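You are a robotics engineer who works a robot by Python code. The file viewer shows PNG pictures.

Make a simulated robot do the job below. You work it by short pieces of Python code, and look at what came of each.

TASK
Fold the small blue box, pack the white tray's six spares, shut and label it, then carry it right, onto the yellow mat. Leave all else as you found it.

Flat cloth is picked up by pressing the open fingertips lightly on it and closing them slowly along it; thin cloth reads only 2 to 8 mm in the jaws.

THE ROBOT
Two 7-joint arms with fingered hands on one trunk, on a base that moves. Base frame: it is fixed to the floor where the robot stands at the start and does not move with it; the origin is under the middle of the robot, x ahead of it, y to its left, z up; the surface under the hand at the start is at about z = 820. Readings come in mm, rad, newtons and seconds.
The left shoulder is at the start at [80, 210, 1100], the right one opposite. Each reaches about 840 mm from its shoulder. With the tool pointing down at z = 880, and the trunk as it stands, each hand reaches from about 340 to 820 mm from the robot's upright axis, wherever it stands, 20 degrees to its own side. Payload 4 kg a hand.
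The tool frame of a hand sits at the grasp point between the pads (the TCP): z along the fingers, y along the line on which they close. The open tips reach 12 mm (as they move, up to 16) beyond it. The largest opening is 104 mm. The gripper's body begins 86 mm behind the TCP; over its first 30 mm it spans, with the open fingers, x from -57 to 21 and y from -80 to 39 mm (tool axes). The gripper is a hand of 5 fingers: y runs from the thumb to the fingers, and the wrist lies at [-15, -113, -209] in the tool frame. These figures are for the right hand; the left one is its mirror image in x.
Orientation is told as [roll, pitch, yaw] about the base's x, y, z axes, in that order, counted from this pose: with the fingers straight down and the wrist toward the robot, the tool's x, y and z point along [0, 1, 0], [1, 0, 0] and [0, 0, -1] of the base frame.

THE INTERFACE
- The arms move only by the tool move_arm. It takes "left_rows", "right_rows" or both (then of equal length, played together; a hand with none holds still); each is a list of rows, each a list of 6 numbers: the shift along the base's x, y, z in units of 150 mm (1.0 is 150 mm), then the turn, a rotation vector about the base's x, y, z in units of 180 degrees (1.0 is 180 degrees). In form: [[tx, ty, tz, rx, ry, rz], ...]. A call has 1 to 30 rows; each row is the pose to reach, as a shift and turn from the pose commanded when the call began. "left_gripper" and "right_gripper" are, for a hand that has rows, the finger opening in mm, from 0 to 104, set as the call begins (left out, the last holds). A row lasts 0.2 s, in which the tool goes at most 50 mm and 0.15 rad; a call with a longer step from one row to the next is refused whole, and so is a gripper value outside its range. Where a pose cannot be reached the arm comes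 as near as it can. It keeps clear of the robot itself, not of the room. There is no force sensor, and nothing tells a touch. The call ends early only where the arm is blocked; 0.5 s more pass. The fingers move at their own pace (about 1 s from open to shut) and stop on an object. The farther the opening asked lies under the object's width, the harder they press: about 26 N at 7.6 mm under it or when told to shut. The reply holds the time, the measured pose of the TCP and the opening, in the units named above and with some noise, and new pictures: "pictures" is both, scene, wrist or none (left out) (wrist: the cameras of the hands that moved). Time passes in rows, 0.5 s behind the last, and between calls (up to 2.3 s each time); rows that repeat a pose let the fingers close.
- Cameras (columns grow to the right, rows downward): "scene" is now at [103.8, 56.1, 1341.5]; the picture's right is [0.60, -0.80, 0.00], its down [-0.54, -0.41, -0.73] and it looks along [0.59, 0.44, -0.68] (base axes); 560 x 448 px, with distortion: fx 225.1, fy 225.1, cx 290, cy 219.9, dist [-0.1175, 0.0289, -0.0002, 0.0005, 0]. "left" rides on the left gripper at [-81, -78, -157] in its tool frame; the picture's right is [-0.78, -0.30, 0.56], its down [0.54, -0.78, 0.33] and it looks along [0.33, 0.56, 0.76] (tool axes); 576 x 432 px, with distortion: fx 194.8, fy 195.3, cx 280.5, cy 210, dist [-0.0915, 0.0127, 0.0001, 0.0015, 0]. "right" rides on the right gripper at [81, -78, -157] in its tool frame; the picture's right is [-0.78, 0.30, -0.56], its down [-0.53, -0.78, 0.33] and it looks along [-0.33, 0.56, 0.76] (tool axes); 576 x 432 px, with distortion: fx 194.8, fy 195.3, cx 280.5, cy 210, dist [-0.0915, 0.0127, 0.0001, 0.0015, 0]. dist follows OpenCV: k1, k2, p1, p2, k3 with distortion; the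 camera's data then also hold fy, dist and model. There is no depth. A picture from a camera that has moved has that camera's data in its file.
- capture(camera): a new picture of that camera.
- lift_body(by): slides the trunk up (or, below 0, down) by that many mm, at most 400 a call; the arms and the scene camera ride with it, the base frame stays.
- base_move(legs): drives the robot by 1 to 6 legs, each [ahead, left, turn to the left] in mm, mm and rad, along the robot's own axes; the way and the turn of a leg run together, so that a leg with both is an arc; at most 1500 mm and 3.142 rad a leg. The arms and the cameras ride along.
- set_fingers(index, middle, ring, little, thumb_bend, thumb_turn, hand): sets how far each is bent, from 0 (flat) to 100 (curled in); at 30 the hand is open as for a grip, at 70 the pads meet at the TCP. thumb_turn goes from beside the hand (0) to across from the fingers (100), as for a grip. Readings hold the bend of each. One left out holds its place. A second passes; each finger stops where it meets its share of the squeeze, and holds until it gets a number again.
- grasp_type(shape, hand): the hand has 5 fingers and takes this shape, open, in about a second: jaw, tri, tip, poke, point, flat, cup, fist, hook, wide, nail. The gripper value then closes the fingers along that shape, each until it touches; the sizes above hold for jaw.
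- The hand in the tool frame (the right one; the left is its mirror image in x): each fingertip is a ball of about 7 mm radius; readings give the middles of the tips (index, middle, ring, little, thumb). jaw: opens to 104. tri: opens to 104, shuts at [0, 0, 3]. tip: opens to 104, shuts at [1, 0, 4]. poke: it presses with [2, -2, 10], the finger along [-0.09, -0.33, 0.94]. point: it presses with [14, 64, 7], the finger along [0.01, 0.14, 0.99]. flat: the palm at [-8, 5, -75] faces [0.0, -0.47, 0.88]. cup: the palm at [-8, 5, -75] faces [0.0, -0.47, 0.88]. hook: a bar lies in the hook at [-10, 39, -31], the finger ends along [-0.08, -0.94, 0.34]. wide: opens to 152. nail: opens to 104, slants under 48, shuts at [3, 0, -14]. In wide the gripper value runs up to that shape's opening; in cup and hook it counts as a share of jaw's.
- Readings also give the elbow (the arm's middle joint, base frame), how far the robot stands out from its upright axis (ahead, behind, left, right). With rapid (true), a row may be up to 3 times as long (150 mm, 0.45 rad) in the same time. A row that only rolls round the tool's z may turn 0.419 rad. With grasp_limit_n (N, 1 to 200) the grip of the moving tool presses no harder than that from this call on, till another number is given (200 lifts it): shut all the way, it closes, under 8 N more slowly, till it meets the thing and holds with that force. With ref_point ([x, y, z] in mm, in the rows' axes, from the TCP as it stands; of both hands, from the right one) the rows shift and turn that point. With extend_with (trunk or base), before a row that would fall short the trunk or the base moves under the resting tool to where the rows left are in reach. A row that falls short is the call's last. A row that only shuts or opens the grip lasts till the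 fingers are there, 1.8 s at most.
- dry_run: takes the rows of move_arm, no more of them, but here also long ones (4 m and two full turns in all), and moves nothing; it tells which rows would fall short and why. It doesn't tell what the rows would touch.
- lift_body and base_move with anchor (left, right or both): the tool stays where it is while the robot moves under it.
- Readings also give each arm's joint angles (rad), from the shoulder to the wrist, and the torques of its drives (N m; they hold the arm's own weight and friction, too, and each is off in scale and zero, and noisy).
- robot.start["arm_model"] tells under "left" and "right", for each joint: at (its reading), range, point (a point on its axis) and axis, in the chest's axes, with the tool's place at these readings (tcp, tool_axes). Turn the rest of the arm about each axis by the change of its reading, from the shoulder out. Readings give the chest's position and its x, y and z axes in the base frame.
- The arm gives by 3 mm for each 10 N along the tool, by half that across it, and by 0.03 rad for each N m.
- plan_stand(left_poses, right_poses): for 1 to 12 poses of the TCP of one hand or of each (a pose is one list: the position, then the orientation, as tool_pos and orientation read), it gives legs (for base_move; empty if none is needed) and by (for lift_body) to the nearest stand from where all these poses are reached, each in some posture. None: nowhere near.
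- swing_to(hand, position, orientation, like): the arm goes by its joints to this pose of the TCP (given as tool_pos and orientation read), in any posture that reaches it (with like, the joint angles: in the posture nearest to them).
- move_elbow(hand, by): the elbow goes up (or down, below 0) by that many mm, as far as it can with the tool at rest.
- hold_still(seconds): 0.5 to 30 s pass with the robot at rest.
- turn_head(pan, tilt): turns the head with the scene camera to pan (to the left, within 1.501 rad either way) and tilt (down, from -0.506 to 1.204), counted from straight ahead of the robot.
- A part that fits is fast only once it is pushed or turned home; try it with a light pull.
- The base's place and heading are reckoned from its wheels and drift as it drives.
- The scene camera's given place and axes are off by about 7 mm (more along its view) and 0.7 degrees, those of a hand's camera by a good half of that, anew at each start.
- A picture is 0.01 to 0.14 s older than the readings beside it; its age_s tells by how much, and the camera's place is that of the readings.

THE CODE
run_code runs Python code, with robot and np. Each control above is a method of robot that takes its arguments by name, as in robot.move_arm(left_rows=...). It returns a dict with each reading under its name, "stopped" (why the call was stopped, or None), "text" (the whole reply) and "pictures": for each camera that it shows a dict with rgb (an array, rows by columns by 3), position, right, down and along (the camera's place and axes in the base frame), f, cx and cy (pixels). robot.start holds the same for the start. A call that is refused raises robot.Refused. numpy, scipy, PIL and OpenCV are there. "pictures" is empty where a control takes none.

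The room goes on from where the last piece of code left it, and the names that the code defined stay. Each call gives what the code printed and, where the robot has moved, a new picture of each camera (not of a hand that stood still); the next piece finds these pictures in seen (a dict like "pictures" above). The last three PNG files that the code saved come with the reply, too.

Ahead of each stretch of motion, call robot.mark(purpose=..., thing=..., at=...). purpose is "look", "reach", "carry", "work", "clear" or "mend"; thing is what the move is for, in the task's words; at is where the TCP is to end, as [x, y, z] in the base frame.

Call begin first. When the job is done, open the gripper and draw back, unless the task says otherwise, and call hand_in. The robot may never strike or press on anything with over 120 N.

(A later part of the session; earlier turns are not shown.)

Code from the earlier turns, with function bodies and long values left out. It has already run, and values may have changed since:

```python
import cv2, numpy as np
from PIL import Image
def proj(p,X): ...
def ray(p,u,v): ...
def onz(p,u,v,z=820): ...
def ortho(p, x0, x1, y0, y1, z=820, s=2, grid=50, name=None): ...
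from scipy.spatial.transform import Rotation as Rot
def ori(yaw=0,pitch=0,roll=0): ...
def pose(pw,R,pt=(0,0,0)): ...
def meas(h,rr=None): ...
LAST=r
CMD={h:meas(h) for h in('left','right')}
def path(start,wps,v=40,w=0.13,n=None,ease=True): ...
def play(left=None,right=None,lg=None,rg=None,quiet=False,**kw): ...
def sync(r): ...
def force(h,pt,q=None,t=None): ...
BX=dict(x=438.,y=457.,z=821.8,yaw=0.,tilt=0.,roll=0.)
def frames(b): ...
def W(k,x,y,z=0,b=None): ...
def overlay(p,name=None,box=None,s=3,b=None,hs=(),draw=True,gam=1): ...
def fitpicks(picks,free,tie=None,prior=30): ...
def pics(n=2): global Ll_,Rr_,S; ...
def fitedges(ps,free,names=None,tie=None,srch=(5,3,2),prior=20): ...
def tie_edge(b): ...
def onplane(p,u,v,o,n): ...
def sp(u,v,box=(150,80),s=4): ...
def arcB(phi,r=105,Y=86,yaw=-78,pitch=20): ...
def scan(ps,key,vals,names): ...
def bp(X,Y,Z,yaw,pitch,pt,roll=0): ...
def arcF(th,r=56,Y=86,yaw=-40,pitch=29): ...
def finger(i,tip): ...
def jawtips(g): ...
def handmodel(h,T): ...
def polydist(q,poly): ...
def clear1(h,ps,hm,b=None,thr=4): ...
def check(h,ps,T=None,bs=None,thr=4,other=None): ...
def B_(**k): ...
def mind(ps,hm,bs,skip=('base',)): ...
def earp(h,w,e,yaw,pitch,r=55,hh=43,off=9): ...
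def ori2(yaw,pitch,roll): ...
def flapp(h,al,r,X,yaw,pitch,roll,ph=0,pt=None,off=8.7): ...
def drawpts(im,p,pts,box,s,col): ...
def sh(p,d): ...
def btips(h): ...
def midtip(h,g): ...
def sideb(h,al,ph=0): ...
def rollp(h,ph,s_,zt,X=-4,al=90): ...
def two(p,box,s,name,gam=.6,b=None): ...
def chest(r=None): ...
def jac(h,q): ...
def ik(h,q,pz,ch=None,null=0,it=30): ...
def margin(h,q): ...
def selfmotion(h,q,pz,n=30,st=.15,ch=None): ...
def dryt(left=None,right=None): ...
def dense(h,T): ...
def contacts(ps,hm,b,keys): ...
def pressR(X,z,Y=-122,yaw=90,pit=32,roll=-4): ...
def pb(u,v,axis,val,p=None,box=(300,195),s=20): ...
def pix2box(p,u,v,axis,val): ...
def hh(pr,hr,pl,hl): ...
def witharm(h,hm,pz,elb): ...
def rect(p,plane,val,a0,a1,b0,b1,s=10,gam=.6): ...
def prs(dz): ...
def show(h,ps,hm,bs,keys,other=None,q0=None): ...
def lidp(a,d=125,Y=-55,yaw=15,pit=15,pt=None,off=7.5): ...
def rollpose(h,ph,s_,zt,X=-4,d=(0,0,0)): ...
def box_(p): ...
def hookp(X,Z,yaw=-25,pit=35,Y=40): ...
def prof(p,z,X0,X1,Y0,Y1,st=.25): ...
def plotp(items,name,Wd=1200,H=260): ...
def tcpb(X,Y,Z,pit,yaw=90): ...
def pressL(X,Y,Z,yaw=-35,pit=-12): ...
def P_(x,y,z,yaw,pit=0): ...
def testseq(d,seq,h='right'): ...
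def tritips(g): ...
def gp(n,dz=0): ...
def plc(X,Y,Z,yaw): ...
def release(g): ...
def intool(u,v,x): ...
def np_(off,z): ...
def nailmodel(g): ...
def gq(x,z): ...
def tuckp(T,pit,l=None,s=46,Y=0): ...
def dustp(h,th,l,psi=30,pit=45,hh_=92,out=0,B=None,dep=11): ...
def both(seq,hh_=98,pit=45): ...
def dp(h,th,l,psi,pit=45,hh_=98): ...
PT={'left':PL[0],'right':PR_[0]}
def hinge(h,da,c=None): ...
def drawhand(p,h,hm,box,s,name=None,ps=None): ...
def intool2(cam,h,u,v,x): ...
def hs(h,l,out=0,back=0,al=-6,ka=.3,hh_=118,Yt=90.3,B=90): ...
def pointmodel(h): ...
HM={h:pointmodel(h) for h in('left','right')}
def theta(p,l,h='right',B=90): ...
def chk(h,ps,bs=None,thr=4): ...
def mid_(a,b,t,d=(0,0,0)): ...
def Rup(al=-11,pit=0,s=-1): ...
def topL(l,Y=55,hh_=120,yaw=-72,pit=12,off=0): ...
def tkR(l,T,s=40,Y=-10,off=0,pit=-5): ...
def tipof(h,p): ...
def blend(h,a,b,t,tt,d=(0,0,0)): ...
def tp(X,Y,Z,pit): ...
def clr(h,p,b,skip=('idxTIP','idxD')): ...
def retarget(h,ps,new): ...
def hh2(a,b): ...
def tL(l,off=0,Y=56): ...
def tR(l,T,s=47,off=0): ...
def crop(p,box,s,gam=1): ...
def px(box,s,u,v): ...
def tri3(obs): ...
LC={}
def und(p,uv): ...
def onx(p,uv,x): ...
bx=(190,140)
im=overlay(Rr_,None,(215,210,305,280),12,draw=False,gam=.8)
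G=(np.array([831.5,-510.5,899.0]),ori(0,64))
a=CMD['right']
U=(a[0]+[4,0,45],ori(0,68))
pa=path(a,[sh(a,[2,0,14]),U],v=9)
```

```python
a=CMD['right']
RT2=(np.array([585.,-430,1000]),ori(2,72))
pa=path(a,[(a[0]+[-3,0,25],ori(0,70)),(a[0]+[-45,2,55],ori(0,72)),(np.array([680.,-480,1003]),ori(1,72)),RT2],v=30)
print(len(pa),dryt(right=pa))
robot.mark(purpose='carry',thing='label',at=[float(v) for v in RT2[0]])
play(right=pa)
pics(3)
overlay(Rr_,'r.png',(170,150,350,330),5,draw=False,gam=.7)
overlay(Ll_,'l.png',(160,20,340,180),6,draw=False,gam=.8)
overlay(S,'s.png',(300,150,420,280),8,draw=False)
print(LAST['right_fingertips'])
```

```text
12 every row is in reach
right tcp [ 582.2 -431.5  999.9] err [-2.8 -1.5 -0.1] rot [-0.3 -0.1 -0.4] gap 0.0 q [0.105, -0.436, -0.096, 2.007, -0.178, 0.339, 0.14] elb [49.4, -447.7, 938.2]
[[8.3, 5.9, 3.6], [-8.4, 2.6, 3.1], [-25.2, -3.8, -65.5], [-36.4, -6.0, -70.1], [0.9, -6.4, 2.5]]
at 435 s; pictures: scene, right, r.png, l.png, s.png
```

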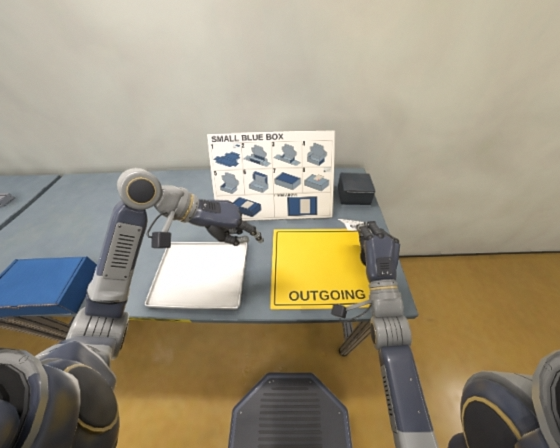

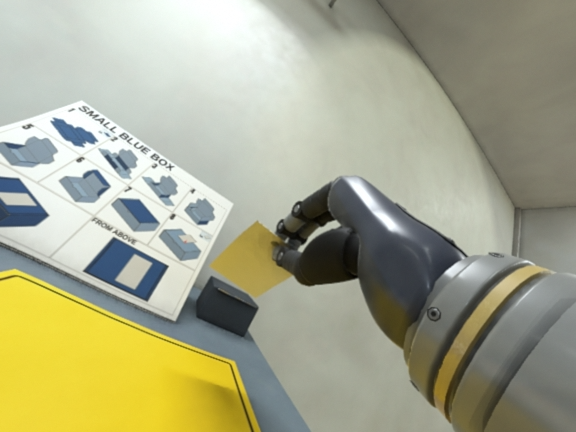

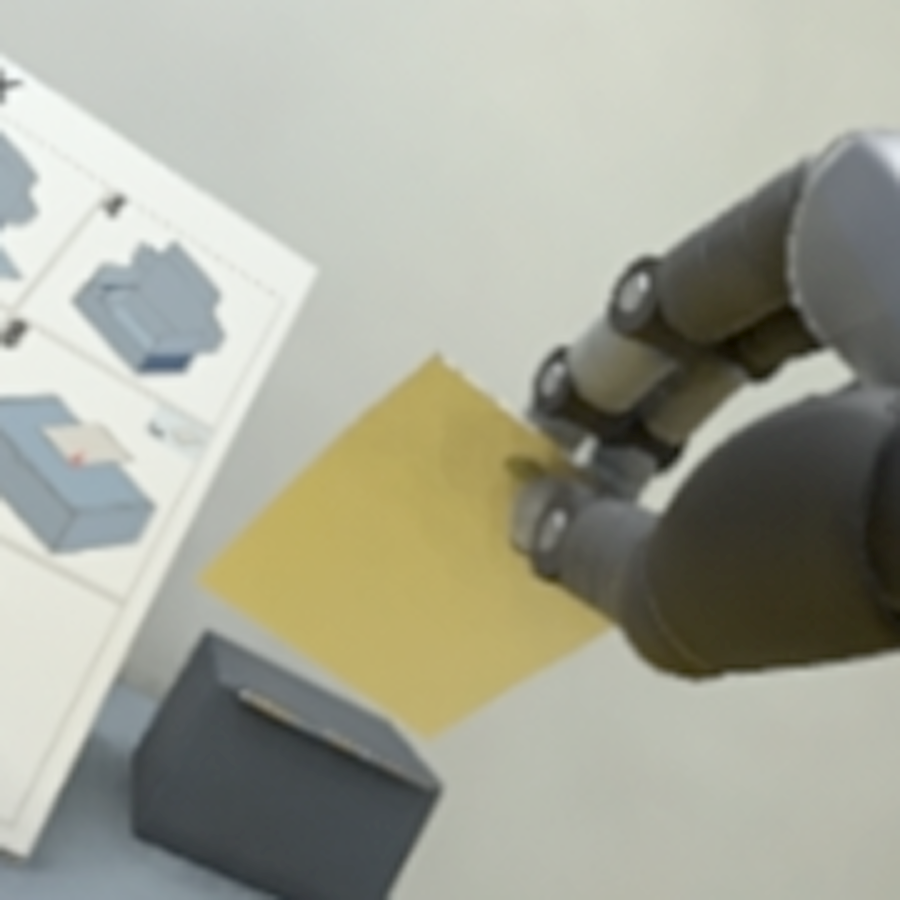

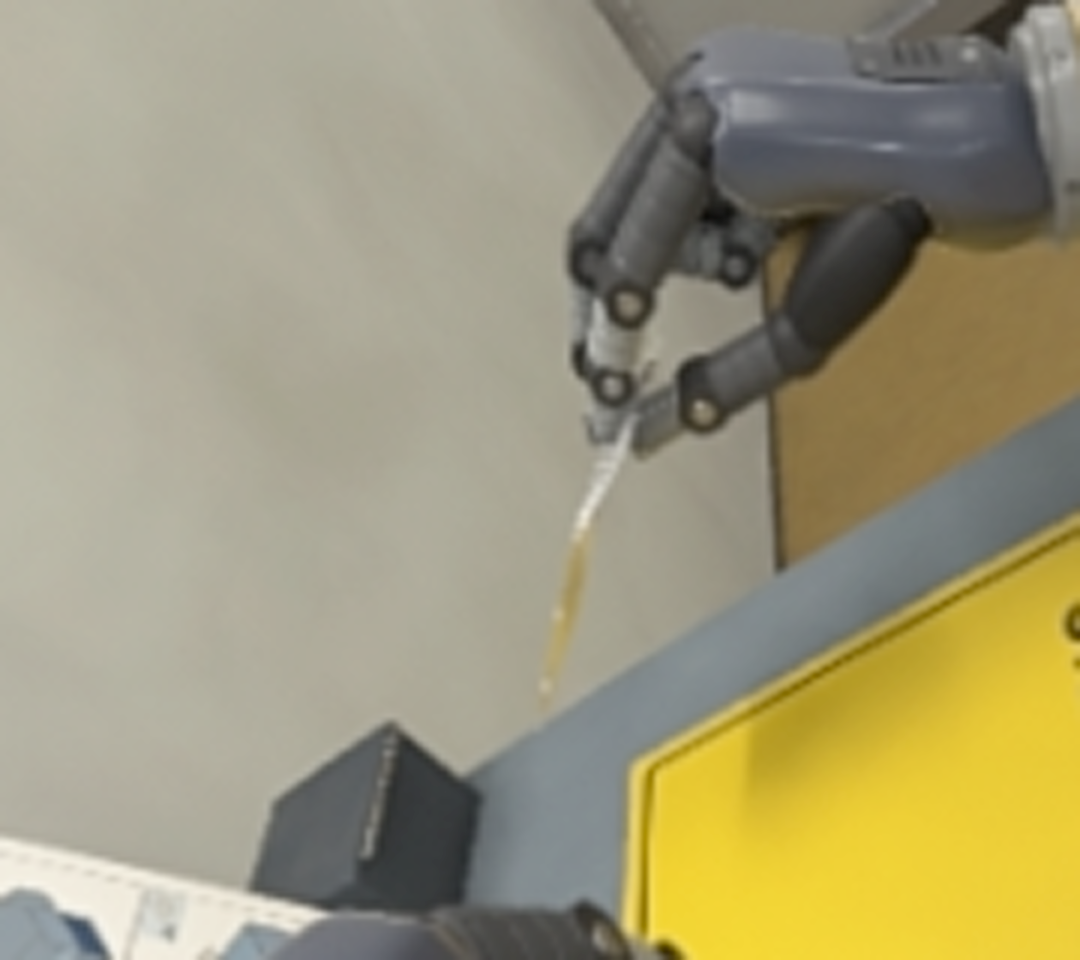

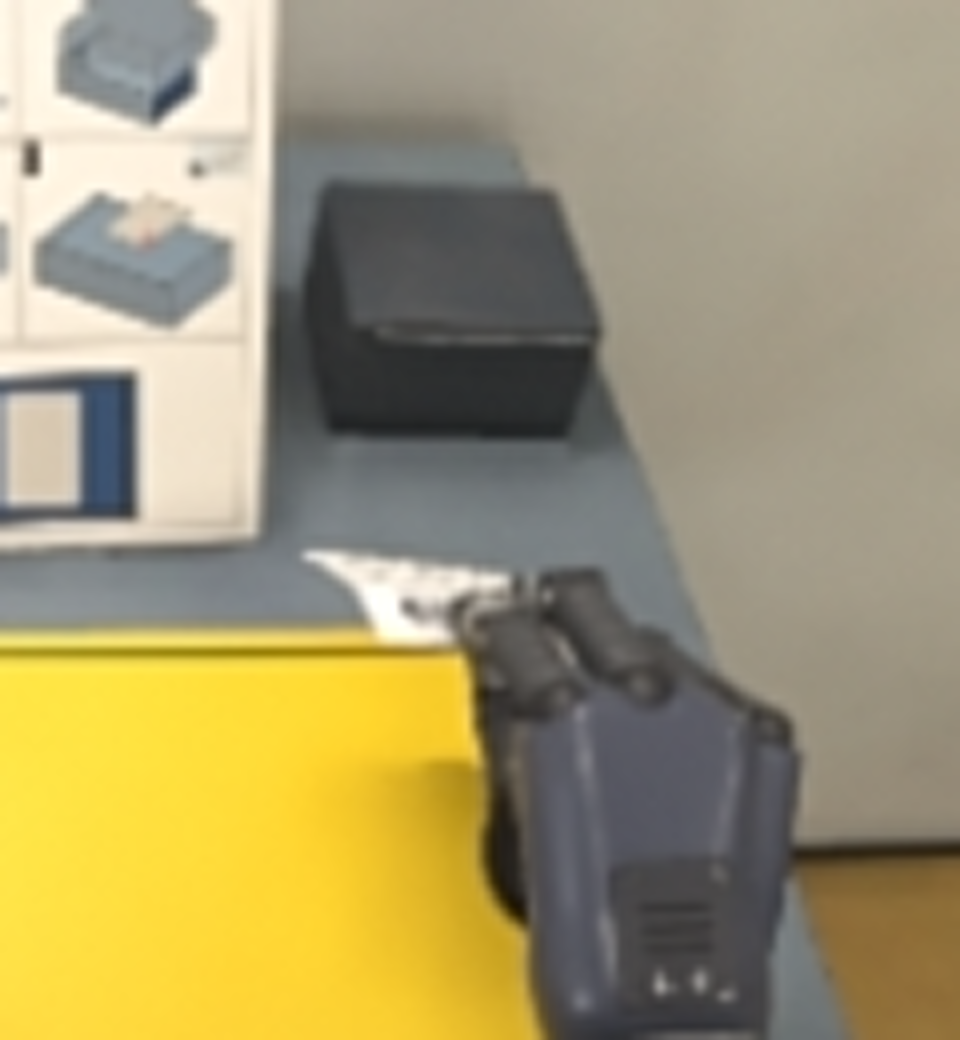

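```python
bR=(170,150);bL=(160,20);bS=(300,150)
o={'farL':[(Rr_,px(bR,5,196,581)),(S,px(bS,8,300,553)),(Ll_,px(bL,6,545,712))],
'nearL':[(Rr_,px(bR,5,438,350)),(S,px(bS,8,383,645))],
}
p0,R0=meas('right')
for k,v in o.items():
    x,e=tri3(v); print(k,x.round(1),e,'rel',(x-p0).round(1),'tool',((x-p0)@R0).round(1)); LC[k]=x
d=ray(Rr_,*px(bR,5,433,741)); ts=np.linspace(200,350,1501); P=Rr_['position']+ts[:,None]*d; dist=np.linalg.norm(P-LC['farL'],axis=1)
for i in np.where(np.diff(np.sign(dist-76))!=0)[0]: print('farR',(P[i]-p0).round(1),((P[i]-p0)@R0).round(1),((proj(Ll_,P[i])-bL+.5)*6).round(0),((proj(S,P[i])-bS+.5)*8).round(0))
ortho(S,380,800,-620,200,z=820,s=1.4,grid=50,name='o.png')
MAT=[onz(S,u,v,821) for u,v in((272.5,229),(364,228),(269,308.5))]; print(np.round(MAT,0))
c,Rc=chest()
for xb,yb in((-50,490),(-20,490),(-80,520),(-50,560)):
  for pit in (68,76):
    d=np.array([xb-108.6,yb+251.1,0]); ch=(c+d,Rc); q=np.array(LAST['right_joint angles'])
    for p in path((CMD['right'][0]+d,CMD['right'][1]),[(np.array([437.,455,915]),ori(3,pit))]): q,e=ik('right',q,p,ch)
    print(xb,yb,pit,q.round(2),margin('right',q).min().round(2))
```

```text
farL [ 663.2 -391.7  946.9] [1.0, 2.6, 1.8] rel [ 81.   39.8 -53. ] tool [ 37.9 -25.1  94.3]
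nearL [ 572.6 -393.6 1008.8] [0.8, 0.8] rel [-9.6 37.9  8.9] tool [ 38.1   6.1 -11. ]
farR [ 26.1 -12.7 -54.8] [-13.1 -44.3  41.3] [666. 552.] [476. 680.]
farR [ 77.1 -35.5 -62.1] [-37.3 -36.   91.5] [580. 598.] [504. 583.]
[[ 731. -193.  821.]
 [ 734. -518.  821.]
 [ 450. -196.  821.]]
-50 490 68 [ 0.69 -0.45 -0.92  1.62  0.05  0.53 -0.42] 0.7
-50 490 76 [ 0.62 -0.35 -0.91  1.49  0.11  0.75 -0.42] 0.8
-20 490 68 [ 0.58 -0.55 -0.81  1.67 -0.02  0.57 -0.38] 0.61
-20 490 76 [ 0.53 -0.46 -0.8   1.54  0.02  0.79 -0.37] 0.7
-80 520 68 [ 0.68 -0.33 -0.89  1.61  0.12  0.47 -0.39] 0.82
-80 520 76 [ 0.56 -0.24 -0.84  1.47  0.19  0.7  -0.39] 0.92
-50 560 68 [ 0.4  -0.4  -0.52  1.71 -0.03  0.48 -0.17] 0.75
-50 560 76 [ 0.36 -0.35 -0.5   1.58 -0.01  0.71 -0.17] 0.8
at 435 s; pictures: o.png
```

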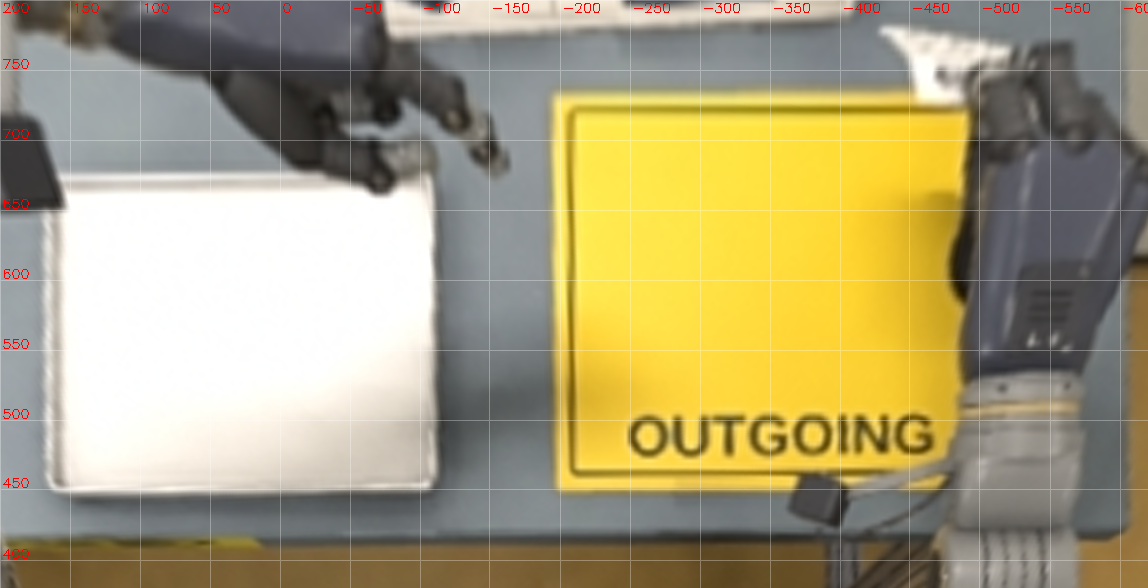

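```python
POS1=list(LAST['robot x, y, heading'])
LT_={k:(LC[k]-p0)@R0 for k in('farL','nearL')}; LT_['farR']=np.array([-37.3,-36.,91.5])
robot.mark(purpose='carry',thing='label',at=[440,455,915])
r=sync(robot.base_move(legs=[[-150,745,0]]))
print(r['stopped'],r['robot x, y, heading'],r['chest position'],r['stands out'])
pics(3)
overlay(S,'s.png',(200,150,420,300),5)
overlay(Rr_,'r.png',None,2)
overlay(Ll_,'l.png',None,2)
```

```text
None [-47.4, 486.4, 0.011] [-41.9, 483.4, 1198.5] [498.0, 270.0, 445.0, 282.0]
at 439 s; pictures: scene, right, left, s.png, r.png, l.png
```

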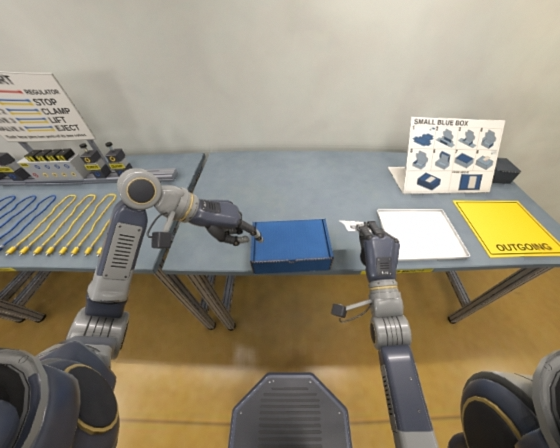

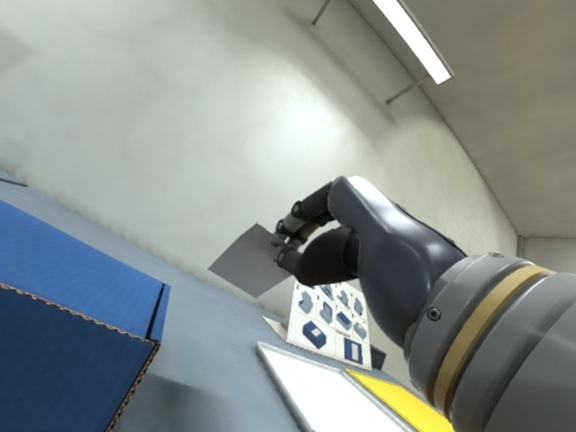

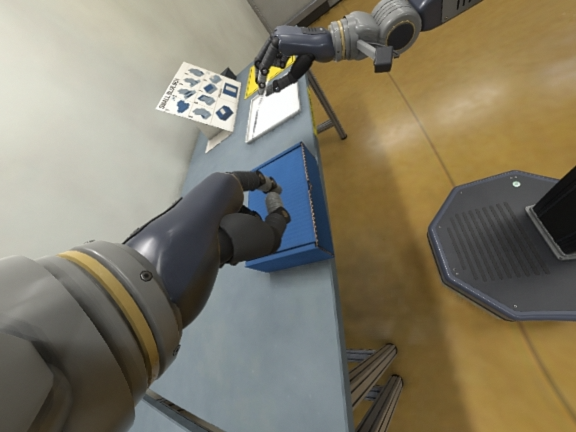

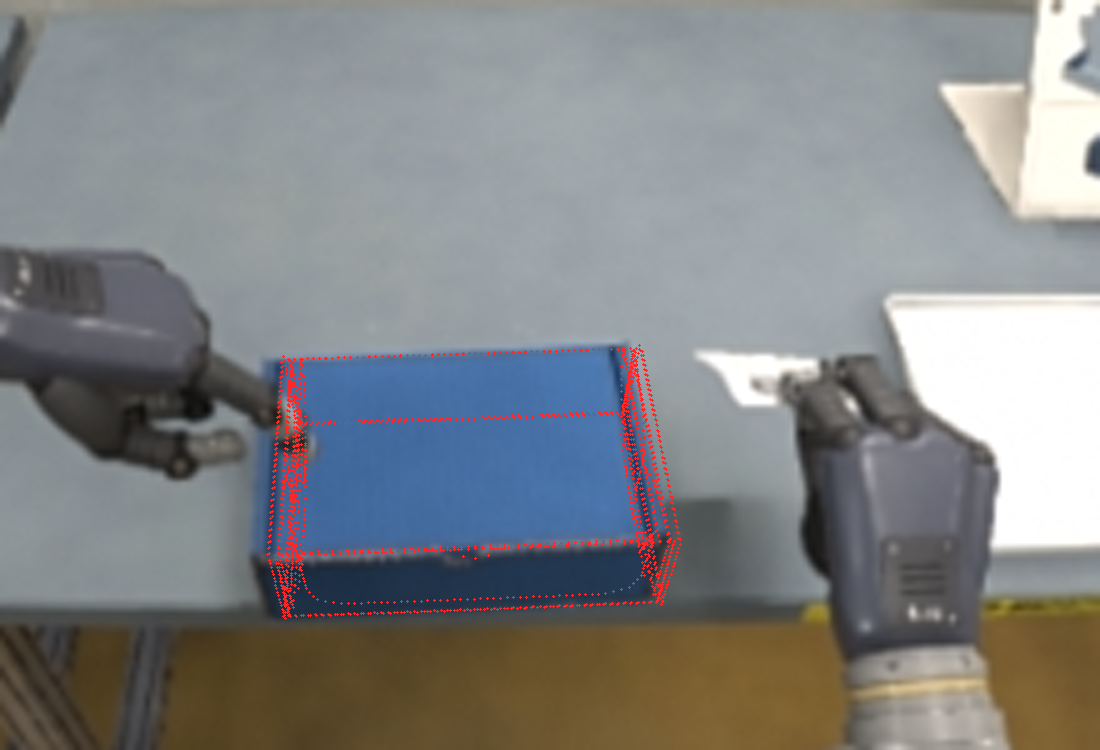

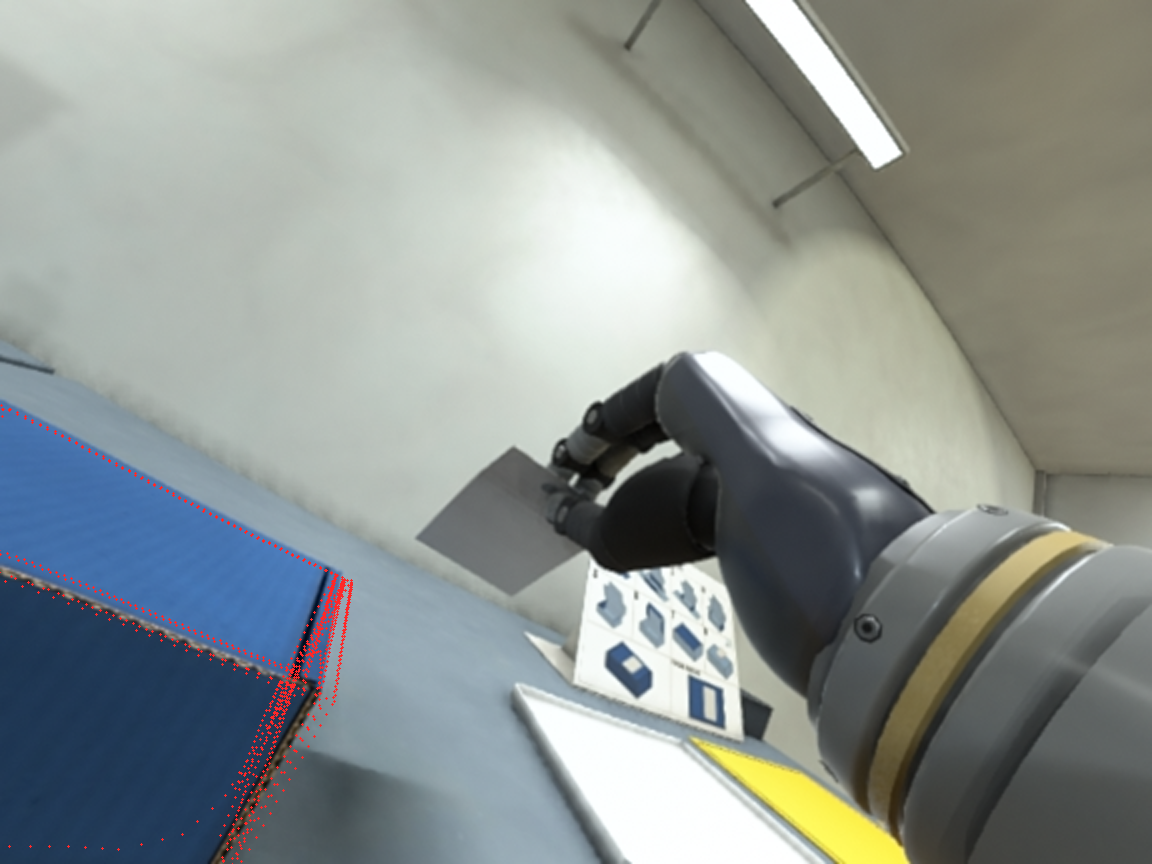

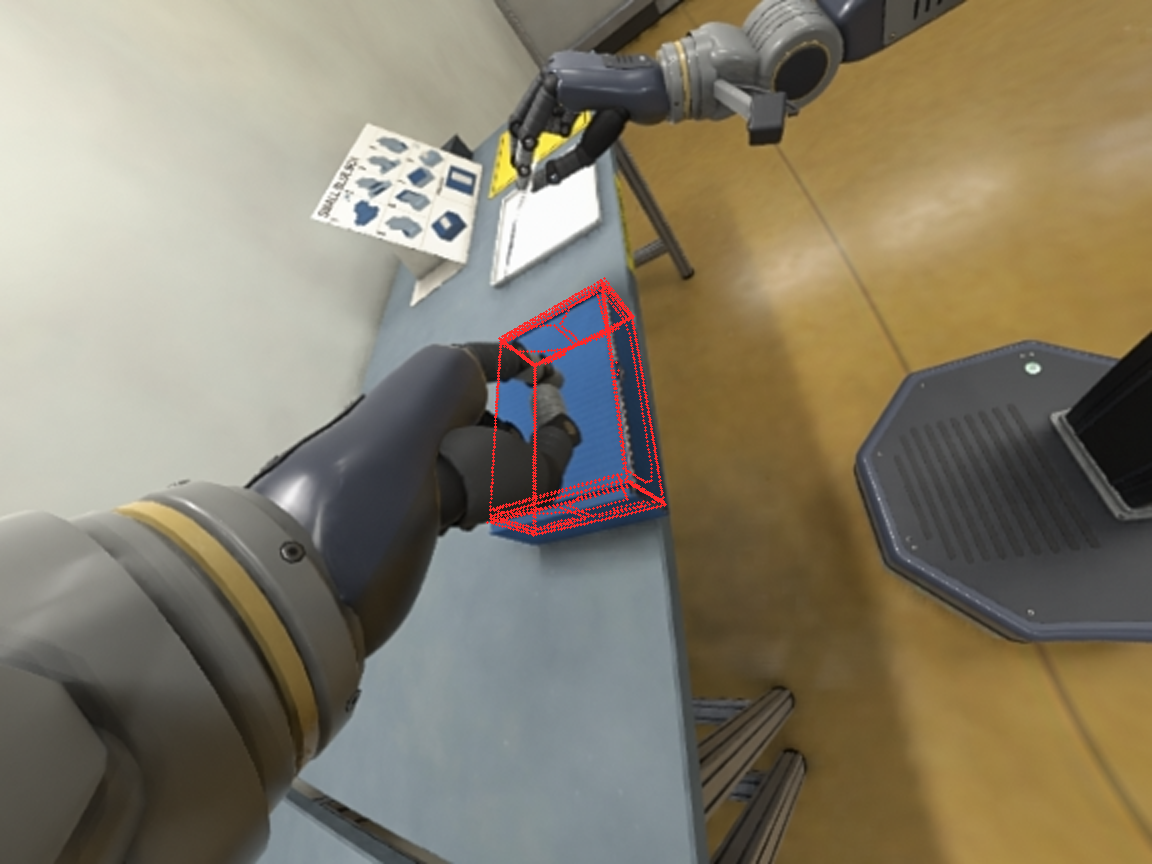

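```python
BX.update(x=482,y=485.5,yaw=2.7)
fitedges([S,Rr_,Ll_],['x','y','yaw','lid'],names=['F','lid','oL','oR'],srch=(3,2,1.5))
print(((W('lid',215,0,-2)-frames(BX)['base'][1])).round(1))
BX.update(lid=90.5); Rb,tb=frames(BX)['base']
overlay(S,'s.png',(235,205,350,285),9)
overlay(Rr_,'r.png',(0,190,320,432),3.5 if 0 else 3)
overlay(Ll_,'l.png',(230,130,350,280),6)
p0,R0=meas('right')
for k,v in LT_.items(): print(k,((proj(Rr_,p0+R0@v)+.5)*2).round(0))
```

```text
{'x': 479.9, 'y': 486.2, 'yaw': 3.5, 'lid': 89.6} med 0.35 745
[ 1.8  0.1 68.7]
farL [419. 531.]
nearL [515. 440.]
farR [514. 597.]
at 439 s; pictures: s.png, r.png, l.png
```

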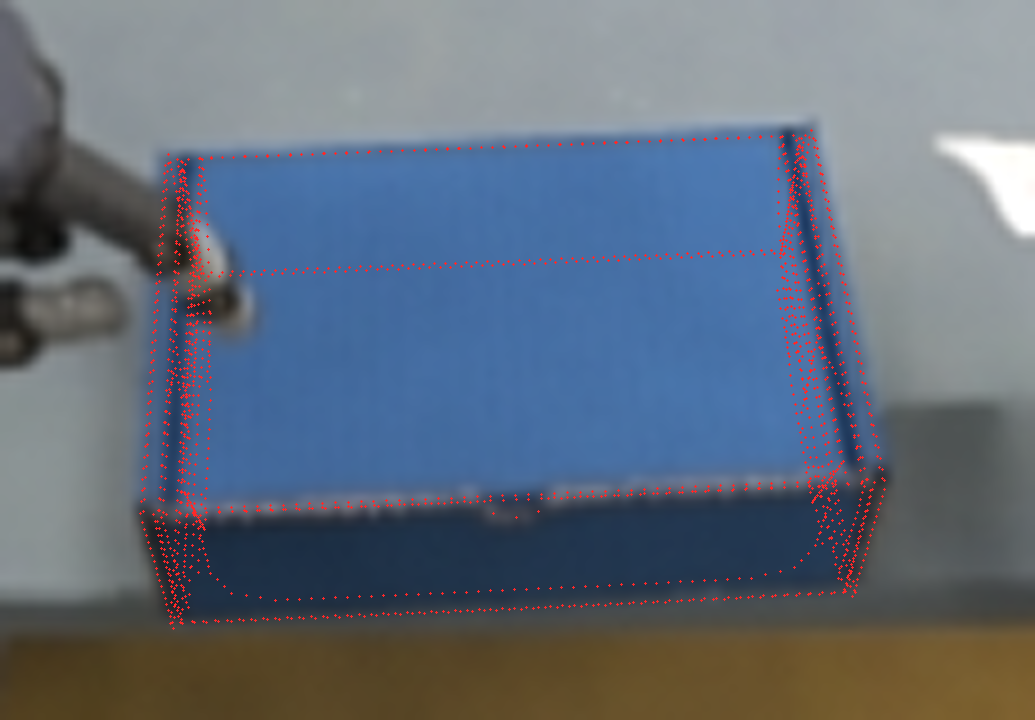

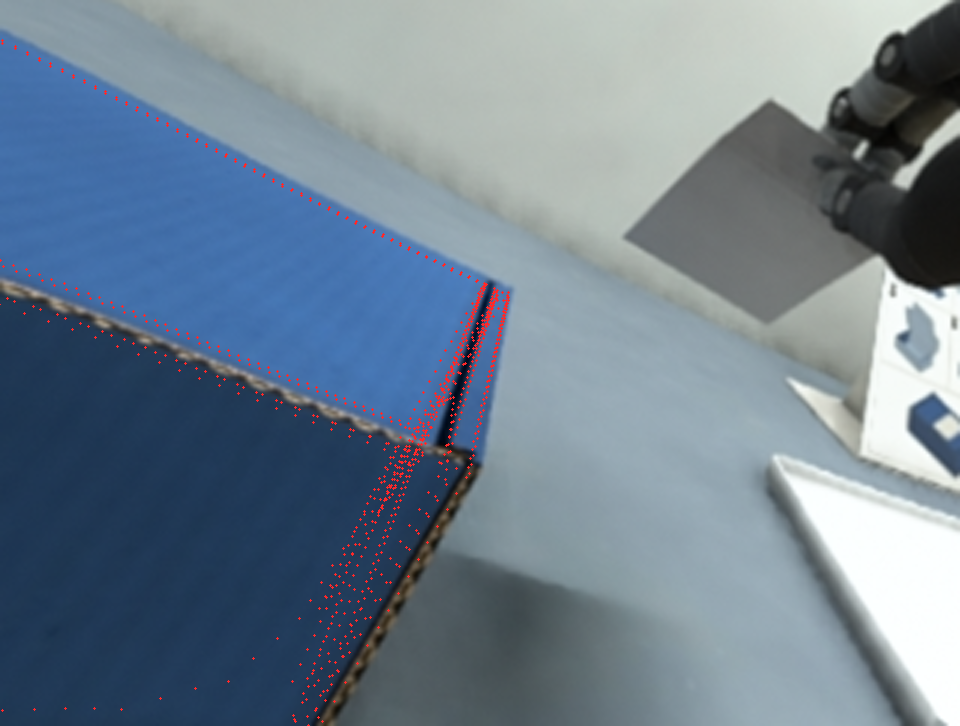

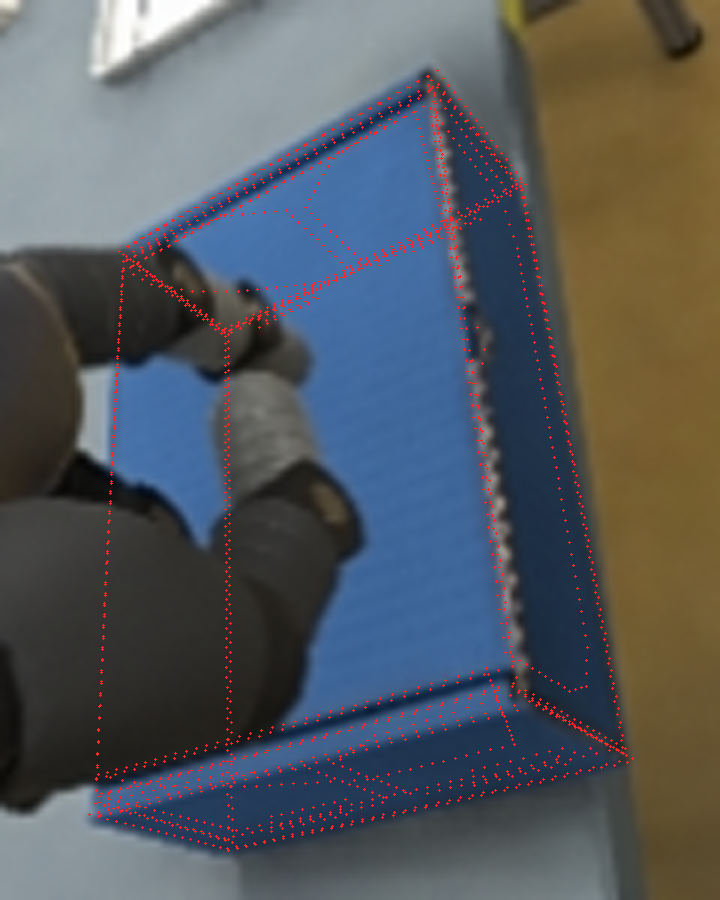

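```python
BX.update(x=480.8,yaw=3.3); Rb,tb=frames(BX)['base']; ZL=68.5
eT=np.array([0.996,0.075,0.037]); eT/=np.linalg.norm(eT)
def Rlab(pit,eT=None):
    eT=globals()['eT'] if eT is None else eT
    R=ori(BX['yaw'],pit); e=R@eT; t=Rb[:,1]; ax=np.cross(e,t)
    return Rot.from_rotvec(ax/np.linalg.norm(ax)*np.arcsin(np.linalg.norm(ax))).as_matrix()@R
FM=np.array([0.3,-31.5,92.5])
HV=pose(W('base',56,-20,ZL+16),Rlab(72),FM)
print(((HV[0]-tb)@Rb).round(1))
def lf(X,Y,h,yaw=-75,pit=5): return pose(W('base',X,Y,ZL+7+h),ori(BX['yaw']+yaw,pit),PT['left'])
LHV=lf(45,40,70)
HT=handmodel('right',tritips(0))
def hh3(a,b,HR=None):
    HR=HR or HT; A=HM['left'][1]@a[1].T+a[0];B=HR[1]@b[1].T+b[0]
    return float((np.linalg.norm(A[:,None]-B[None],axis=2)-HM['left'][2][:,None]-HR[2][None]).min().round(0))
pr=path(CMD['right'],[mid_(CMD['right'],HV,.65,(0,0,6)),HV],v=22); pl=path(CMD['left'],[LHV],n=len(pr))
print(len(pr),dryt(pl,pr),[hh3(a,b) for a,b in zip(pl,pr)])
for p in pr: print(clear1('right',p,HT,None,10),((p[0]+p[1]@FM-tb)@Rb).round(0),end=' ')
```

```text
[-22.2 -21.4 143.1]
9 every row is in reach [198.0, 192.0, 169.0, 146.0, 123.0, 102.0, 85.0, 73.0, 67.0]
{} [  21. -161.  117.] {} [  26. -144.  115.] {} [  30. -125.  113.] {} [  35. -106.  109.] {} [ 40. -86. 105.] {} [ 44. -67. 101.] {} [ 49. -49.  95.] {} [ 53. -33.  90.] {} [ 56. -20.  84.]
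at 439 s; pictures: scene
```

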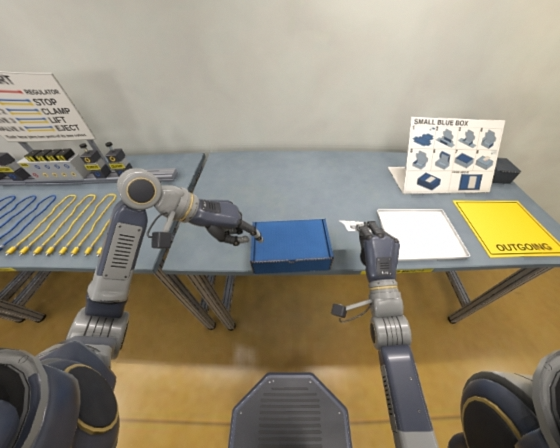

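```python
robot.mark(purpose='carry',thing='label',at=[float(v) for v in HV[0]])
play(pl,pr)
pics(3)
p0,R0=meas('right')
def tgt(p,box,s,gam=.8,h=0):
    im=overlay(p,None,box,s,draw=False,gam=gam)
    c=[W('base',X,Y,ZL+h) for X,Y in((56,18),(56,-58),(-58,-58),(-58,18))]
    for a,b in zip(c,c[1:]+c[:1]):
        for t in np.linspace(0,1,16):
            u=((proj(p,a*(1-t)+b*t)-box[:2]+.5)*s).ravel(); cv2.circle(im,(int(u[0]),int(u[1])),1,(255,0,0),-1)
    return im
Image.fromarray(tgt(S,(240,195,350,285),9)).save('s.png')
Image.fromarray(tgt(Rr_,(130,180,330,360),5)).save('r.png')
Image.fromarray(tgt(Ll_,(200,100,400,300),5)).save('l.png')
```

```text
left tcp [514.2 593.3 963.6] err [-2.2  0.5  1.9] rot [-0.  -0.1  0.1] gap 96.0 q [0.515, 1.012, -0.836, 1.304, 1.3, -1.478, -0.78] elb [240.1, 835.8, 1025.9]
right tcp [461.2 465.4 965.7] err [1.3 1.8 0.7] rot [0.1 0.1 0.1] gap 0.0 q [0.716, -0.37, -1.007, 1.717, 0.056, 0.412, -0.449] elb [-63.3, 337.6, 925.4]
at 442 s; pictures: scene, right, left, s.png, r.png, l.png
```

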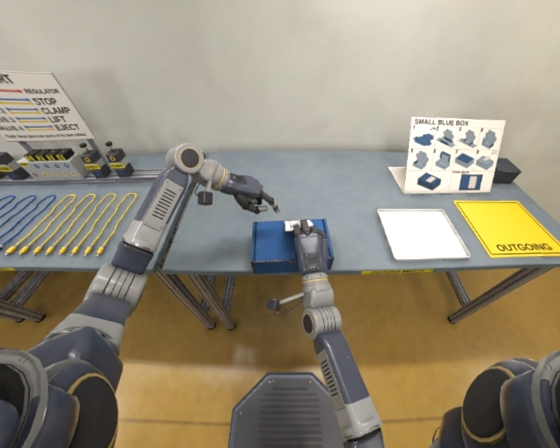

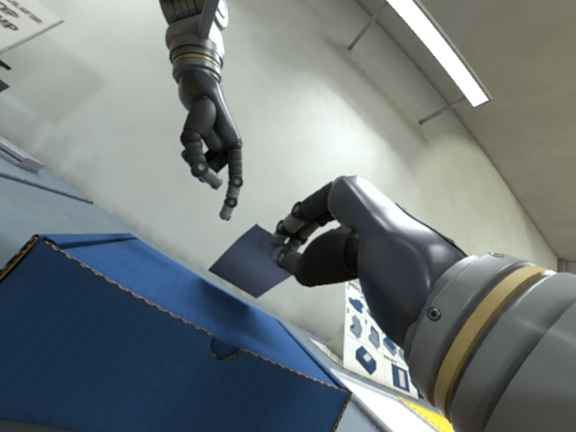

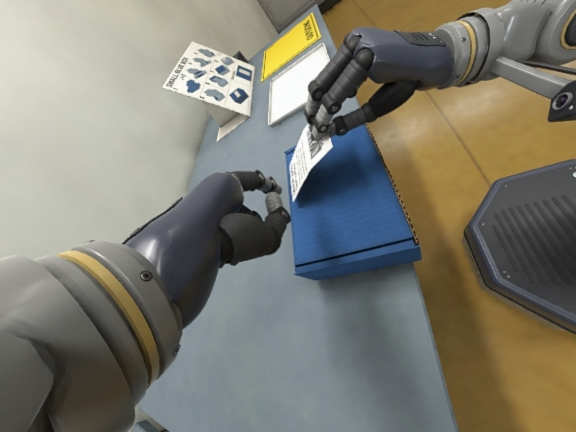

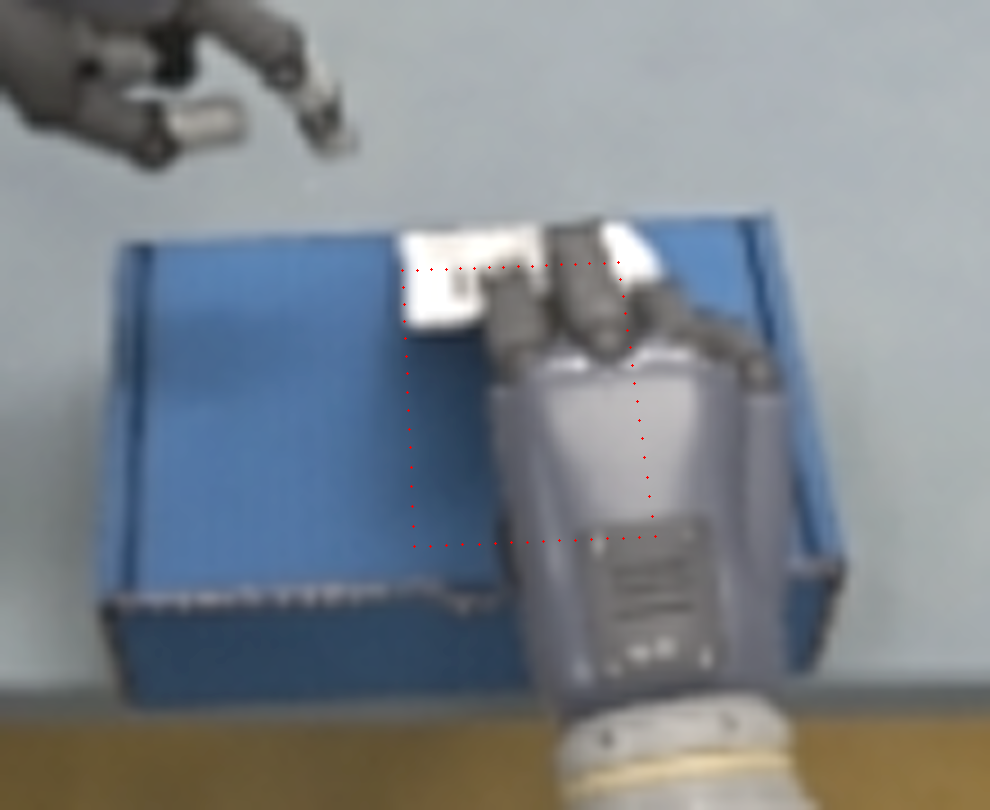

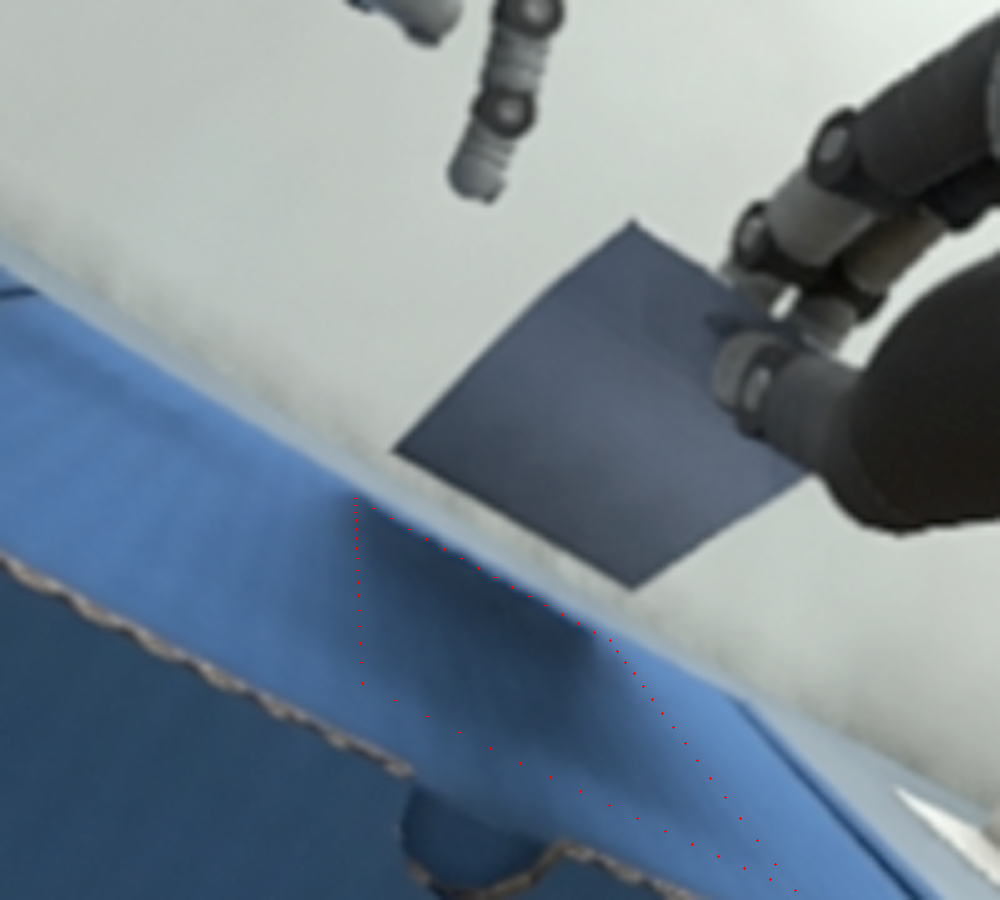

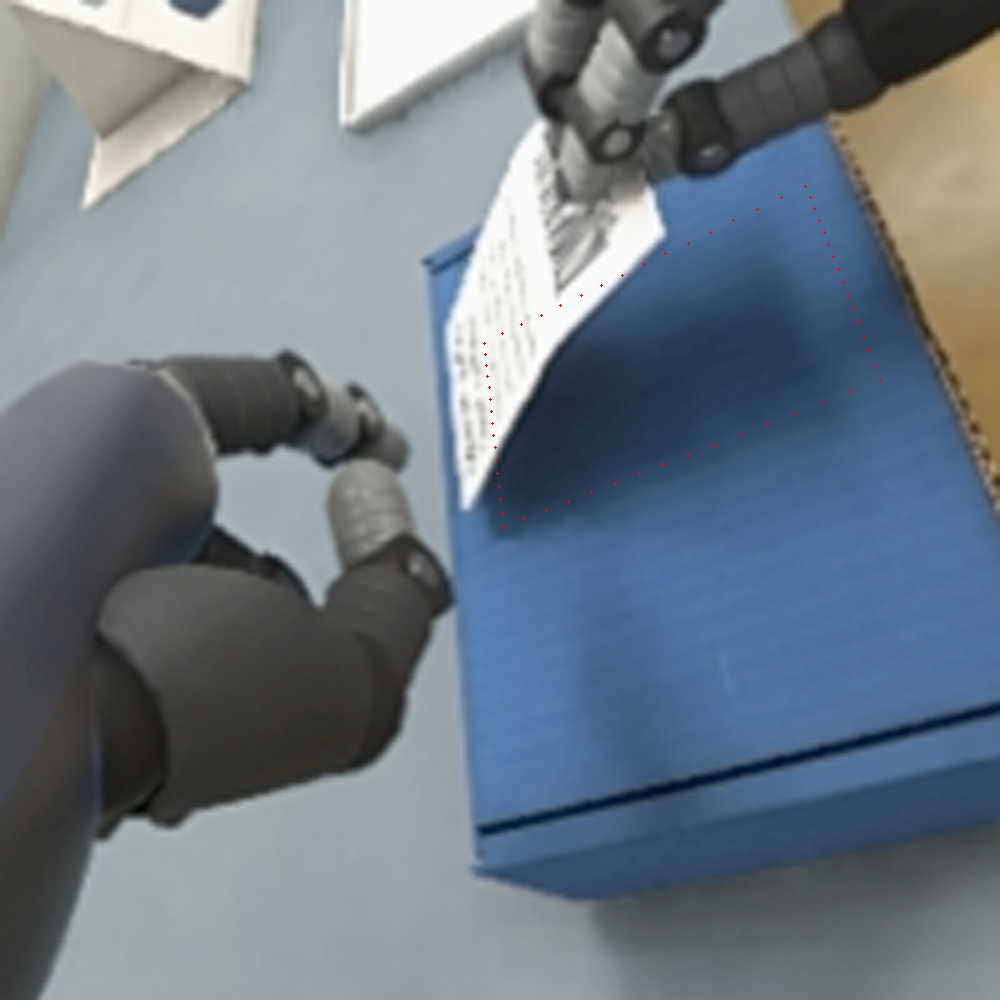

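```python
bS=(240,195);bR=(130,180);bL=(200,100)
o={'farL':[(Rr_,px(bR,5,391,451)),(S,px(bS,9,398,231)),(Ll_,px(bL,5,466,512))],
'farR':[(Rr_,px(bR,5,634,591)),(S,px(bS,9,626,224)),(Ll_,px(bL,5,444,326))],
'nearL':[(Rr_,px(bR,5,634,218)),(S,px(bS,9,406,331)),(Ll_,px(bL,5,667,234))],
'boxBL':[(S,px(bS,9,118,243)),(Ll_,px(bL,5,472,870)),(Rr_,(138,237))],
'boxBR':[(S,px(bS,9,771,212)),(Ll_,px(bL,5,425,260))],
'boxFL':[(S,px(bS,9,98,606)),(Ll_,(421.5,247)),(Rr_,(37,234.5))],
'boxFR':[(S,px(bS,9,846,561)),(Rr_,(351.5,392))]}
LB={}
for k,v in o.items():
    x,e=tri3(v); LB[k]=(x-tb)@Rb; print(k,LB[k].round(1),e,'tool',((x-p0)@R0).round(1))
print(((p0-tb)@Rb).round(1),LAST['right_fingertips'])
```

```text
farL [61.5 17.6 82. ] [1.4, 1.8, 0.6] tool [ 35.7 -30.6  98.8]
farR [ 63.6 -60.4  81.4] [0.5, 0.6, 0.6] tool [-42.1 -36.2  97.9]
nearL [-32.4  17.2 146.6] [1.3, 1.7, 1.1] tool [ 37.3   1.7 -10.4]
boxBL [ 77.1 115.4  67.2] [4.2, 3.2, 7.3] tool [133.  -32.6 122.1]
boxBR [  78.9 -115.9   67.1] [0.1, 0.1] tool [-97.6 -49.1 114.6]
boxFL [-75.3 117.3  67.7] [0.9, 2.1, 1.1] tool [144.1 -78.9 -22.7]
boxFR [ -71.5 -117.7   68. ] [1.6, 1.6] tool [-90.3 -94.7 -28.5]
[-20.8 -19.6 143.8] [[7.9, 4.9, 3.4], [-8.4, 2.6, 3.1], [-25.2, -3.8, -65.5], [-36.4, -6.0, -70.1], [-1.0, -5.6, 2.1]]
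at 442 s; pictures: none, as the robot has not moved
```

```python
c=W('base',2.3,0,0); err=p0-CMD['right'][0]
fm=W('base',62.5,-21.4,81.7)
BX.update(x=c[0],y=c[1]-.2,yaw=3.9); Rb,tb=frames(BX)['base']
print(((fm-tb)@Rb).round(1),((p0-tb)@Rb).round(1))
Rc0=Rot.from_euler('z',0,degrees=True).as_matrix()@CMD['right'][1]
def Rp(dp): return Rot.from_rotvec(Rb[:,1]*np.radians(dp)).as_matrix()@Rc0
def rl(X,h,dp,Y=-18.6): return (W('base',X,Y,ZL+h)-err*[.5,.7,.7],Rp(dp))
pr=[rl(-26,69,0),rl(-27.5,62,0),rl(-31.5,54,1),rl(-36,45,2.5),rl(-40,37,4),rl(-43,30,6),rl(-44.7,26,7.5),rl(-45.4,24,8),rl(-45.4,24,8),rl(-45.4,24,8),rl(-45.4,24,8)]
pl=path(CMD['left'],[lf(45,15,60),lf(44,-14,32),lf(44,-19,10),lf(44,-19,-2.5)],n=len(pr))
print(dryt(pl,pr),[hh3(a,b) for a,b in zip(pl,pr)])
print([clear1('right',p,HT,None,10) for p in pr[5:8]],clear1('right',pr[-1],handmodel('right',tritips(10)),None,10))
print([((tipof('left',p)-tb)@Rb).round(0).tolist() for p in pl])
```

```text
[ 60.  -21.8  81.7] [-23.3 -19.2 143.8]
every row is in reach [64.0, 62.0, 63.0, 65.0, 67.0, 68.0, 66.0, 65.0, 62.0, 61.0, 60.0]
[{'F': ('thP', 9.6)}, {'F': ('thP', 6.9), 'lid': ('thP', 8.8), 'T': ('thP', 8.9)}, {'F': ('thP', 5.5), 'lid': ('thP', 6.9), 'T': ('thP', 7.6)}] {'F': ('thP', 3.9), 'lid': ('thP', 3.9), 'T': ('thP', 4.3)}
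[[44.0, 33.0, 143.0], [45.0, 25.0, 140.0], [45.0, 16.0, 136.0], [45.0, 8.0, 131.0], [44.0, -1.0, 124.0], [44.0, -9.0, 116.0], [44.0, -14.0, 108.0], [44.0, -17.0, 98.0], [44.0, -19.0, 89.0], [44.0, -19.0, 80.0], [44.0, -19.0, 73.0]]
at 442 s; pictures: scene
```

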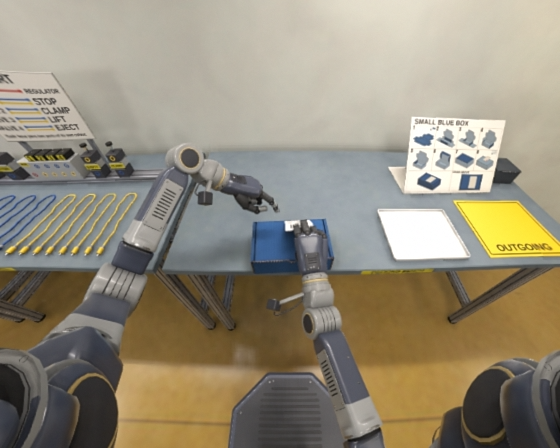

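```python
robot.mark(purpose='carry',thing='label',at=[float(v) for v in pr[-1][0]])
play(pl[:9],pr[:9])
pics(3)
p0,R0=meas('right'); print(((p0-tb)@Rb).round(1))
Image.fromarray(tgt(S,(240,195,350,285),9)).save('s.png')
Image.fromarray(tgt(Rr_,(150,150,330,310),6,.6)).save('r.png')
Image.fromarray(tgt(Ll_,(240,110,400,270),6)).save('l.png')
```

```text
left tcp [520.4 534.2 907.2] err [-0.2 -0.1  2.3] rot [0.  0.  0.2] gap 96.0 q [0.391, 0.92, -0.881, 1.239, 1.201, -1.319, -0.771] elb [241.0, 799.2, 1005.9]
right tcp [437.6 464.7 913.8] err [-0.8  1.5 -0.1] rot [0.2 0.  0.1] gap 0.0 q [0.614, -0.459, -0.871, 1.707, 0.024, 0.379, -0.426] elb [-90.2, 341.3, 933.4]
[-46.8 -18.3  91.9]
at 444 s; pictures: scene, right, left, s.png, r.png, l.png
```

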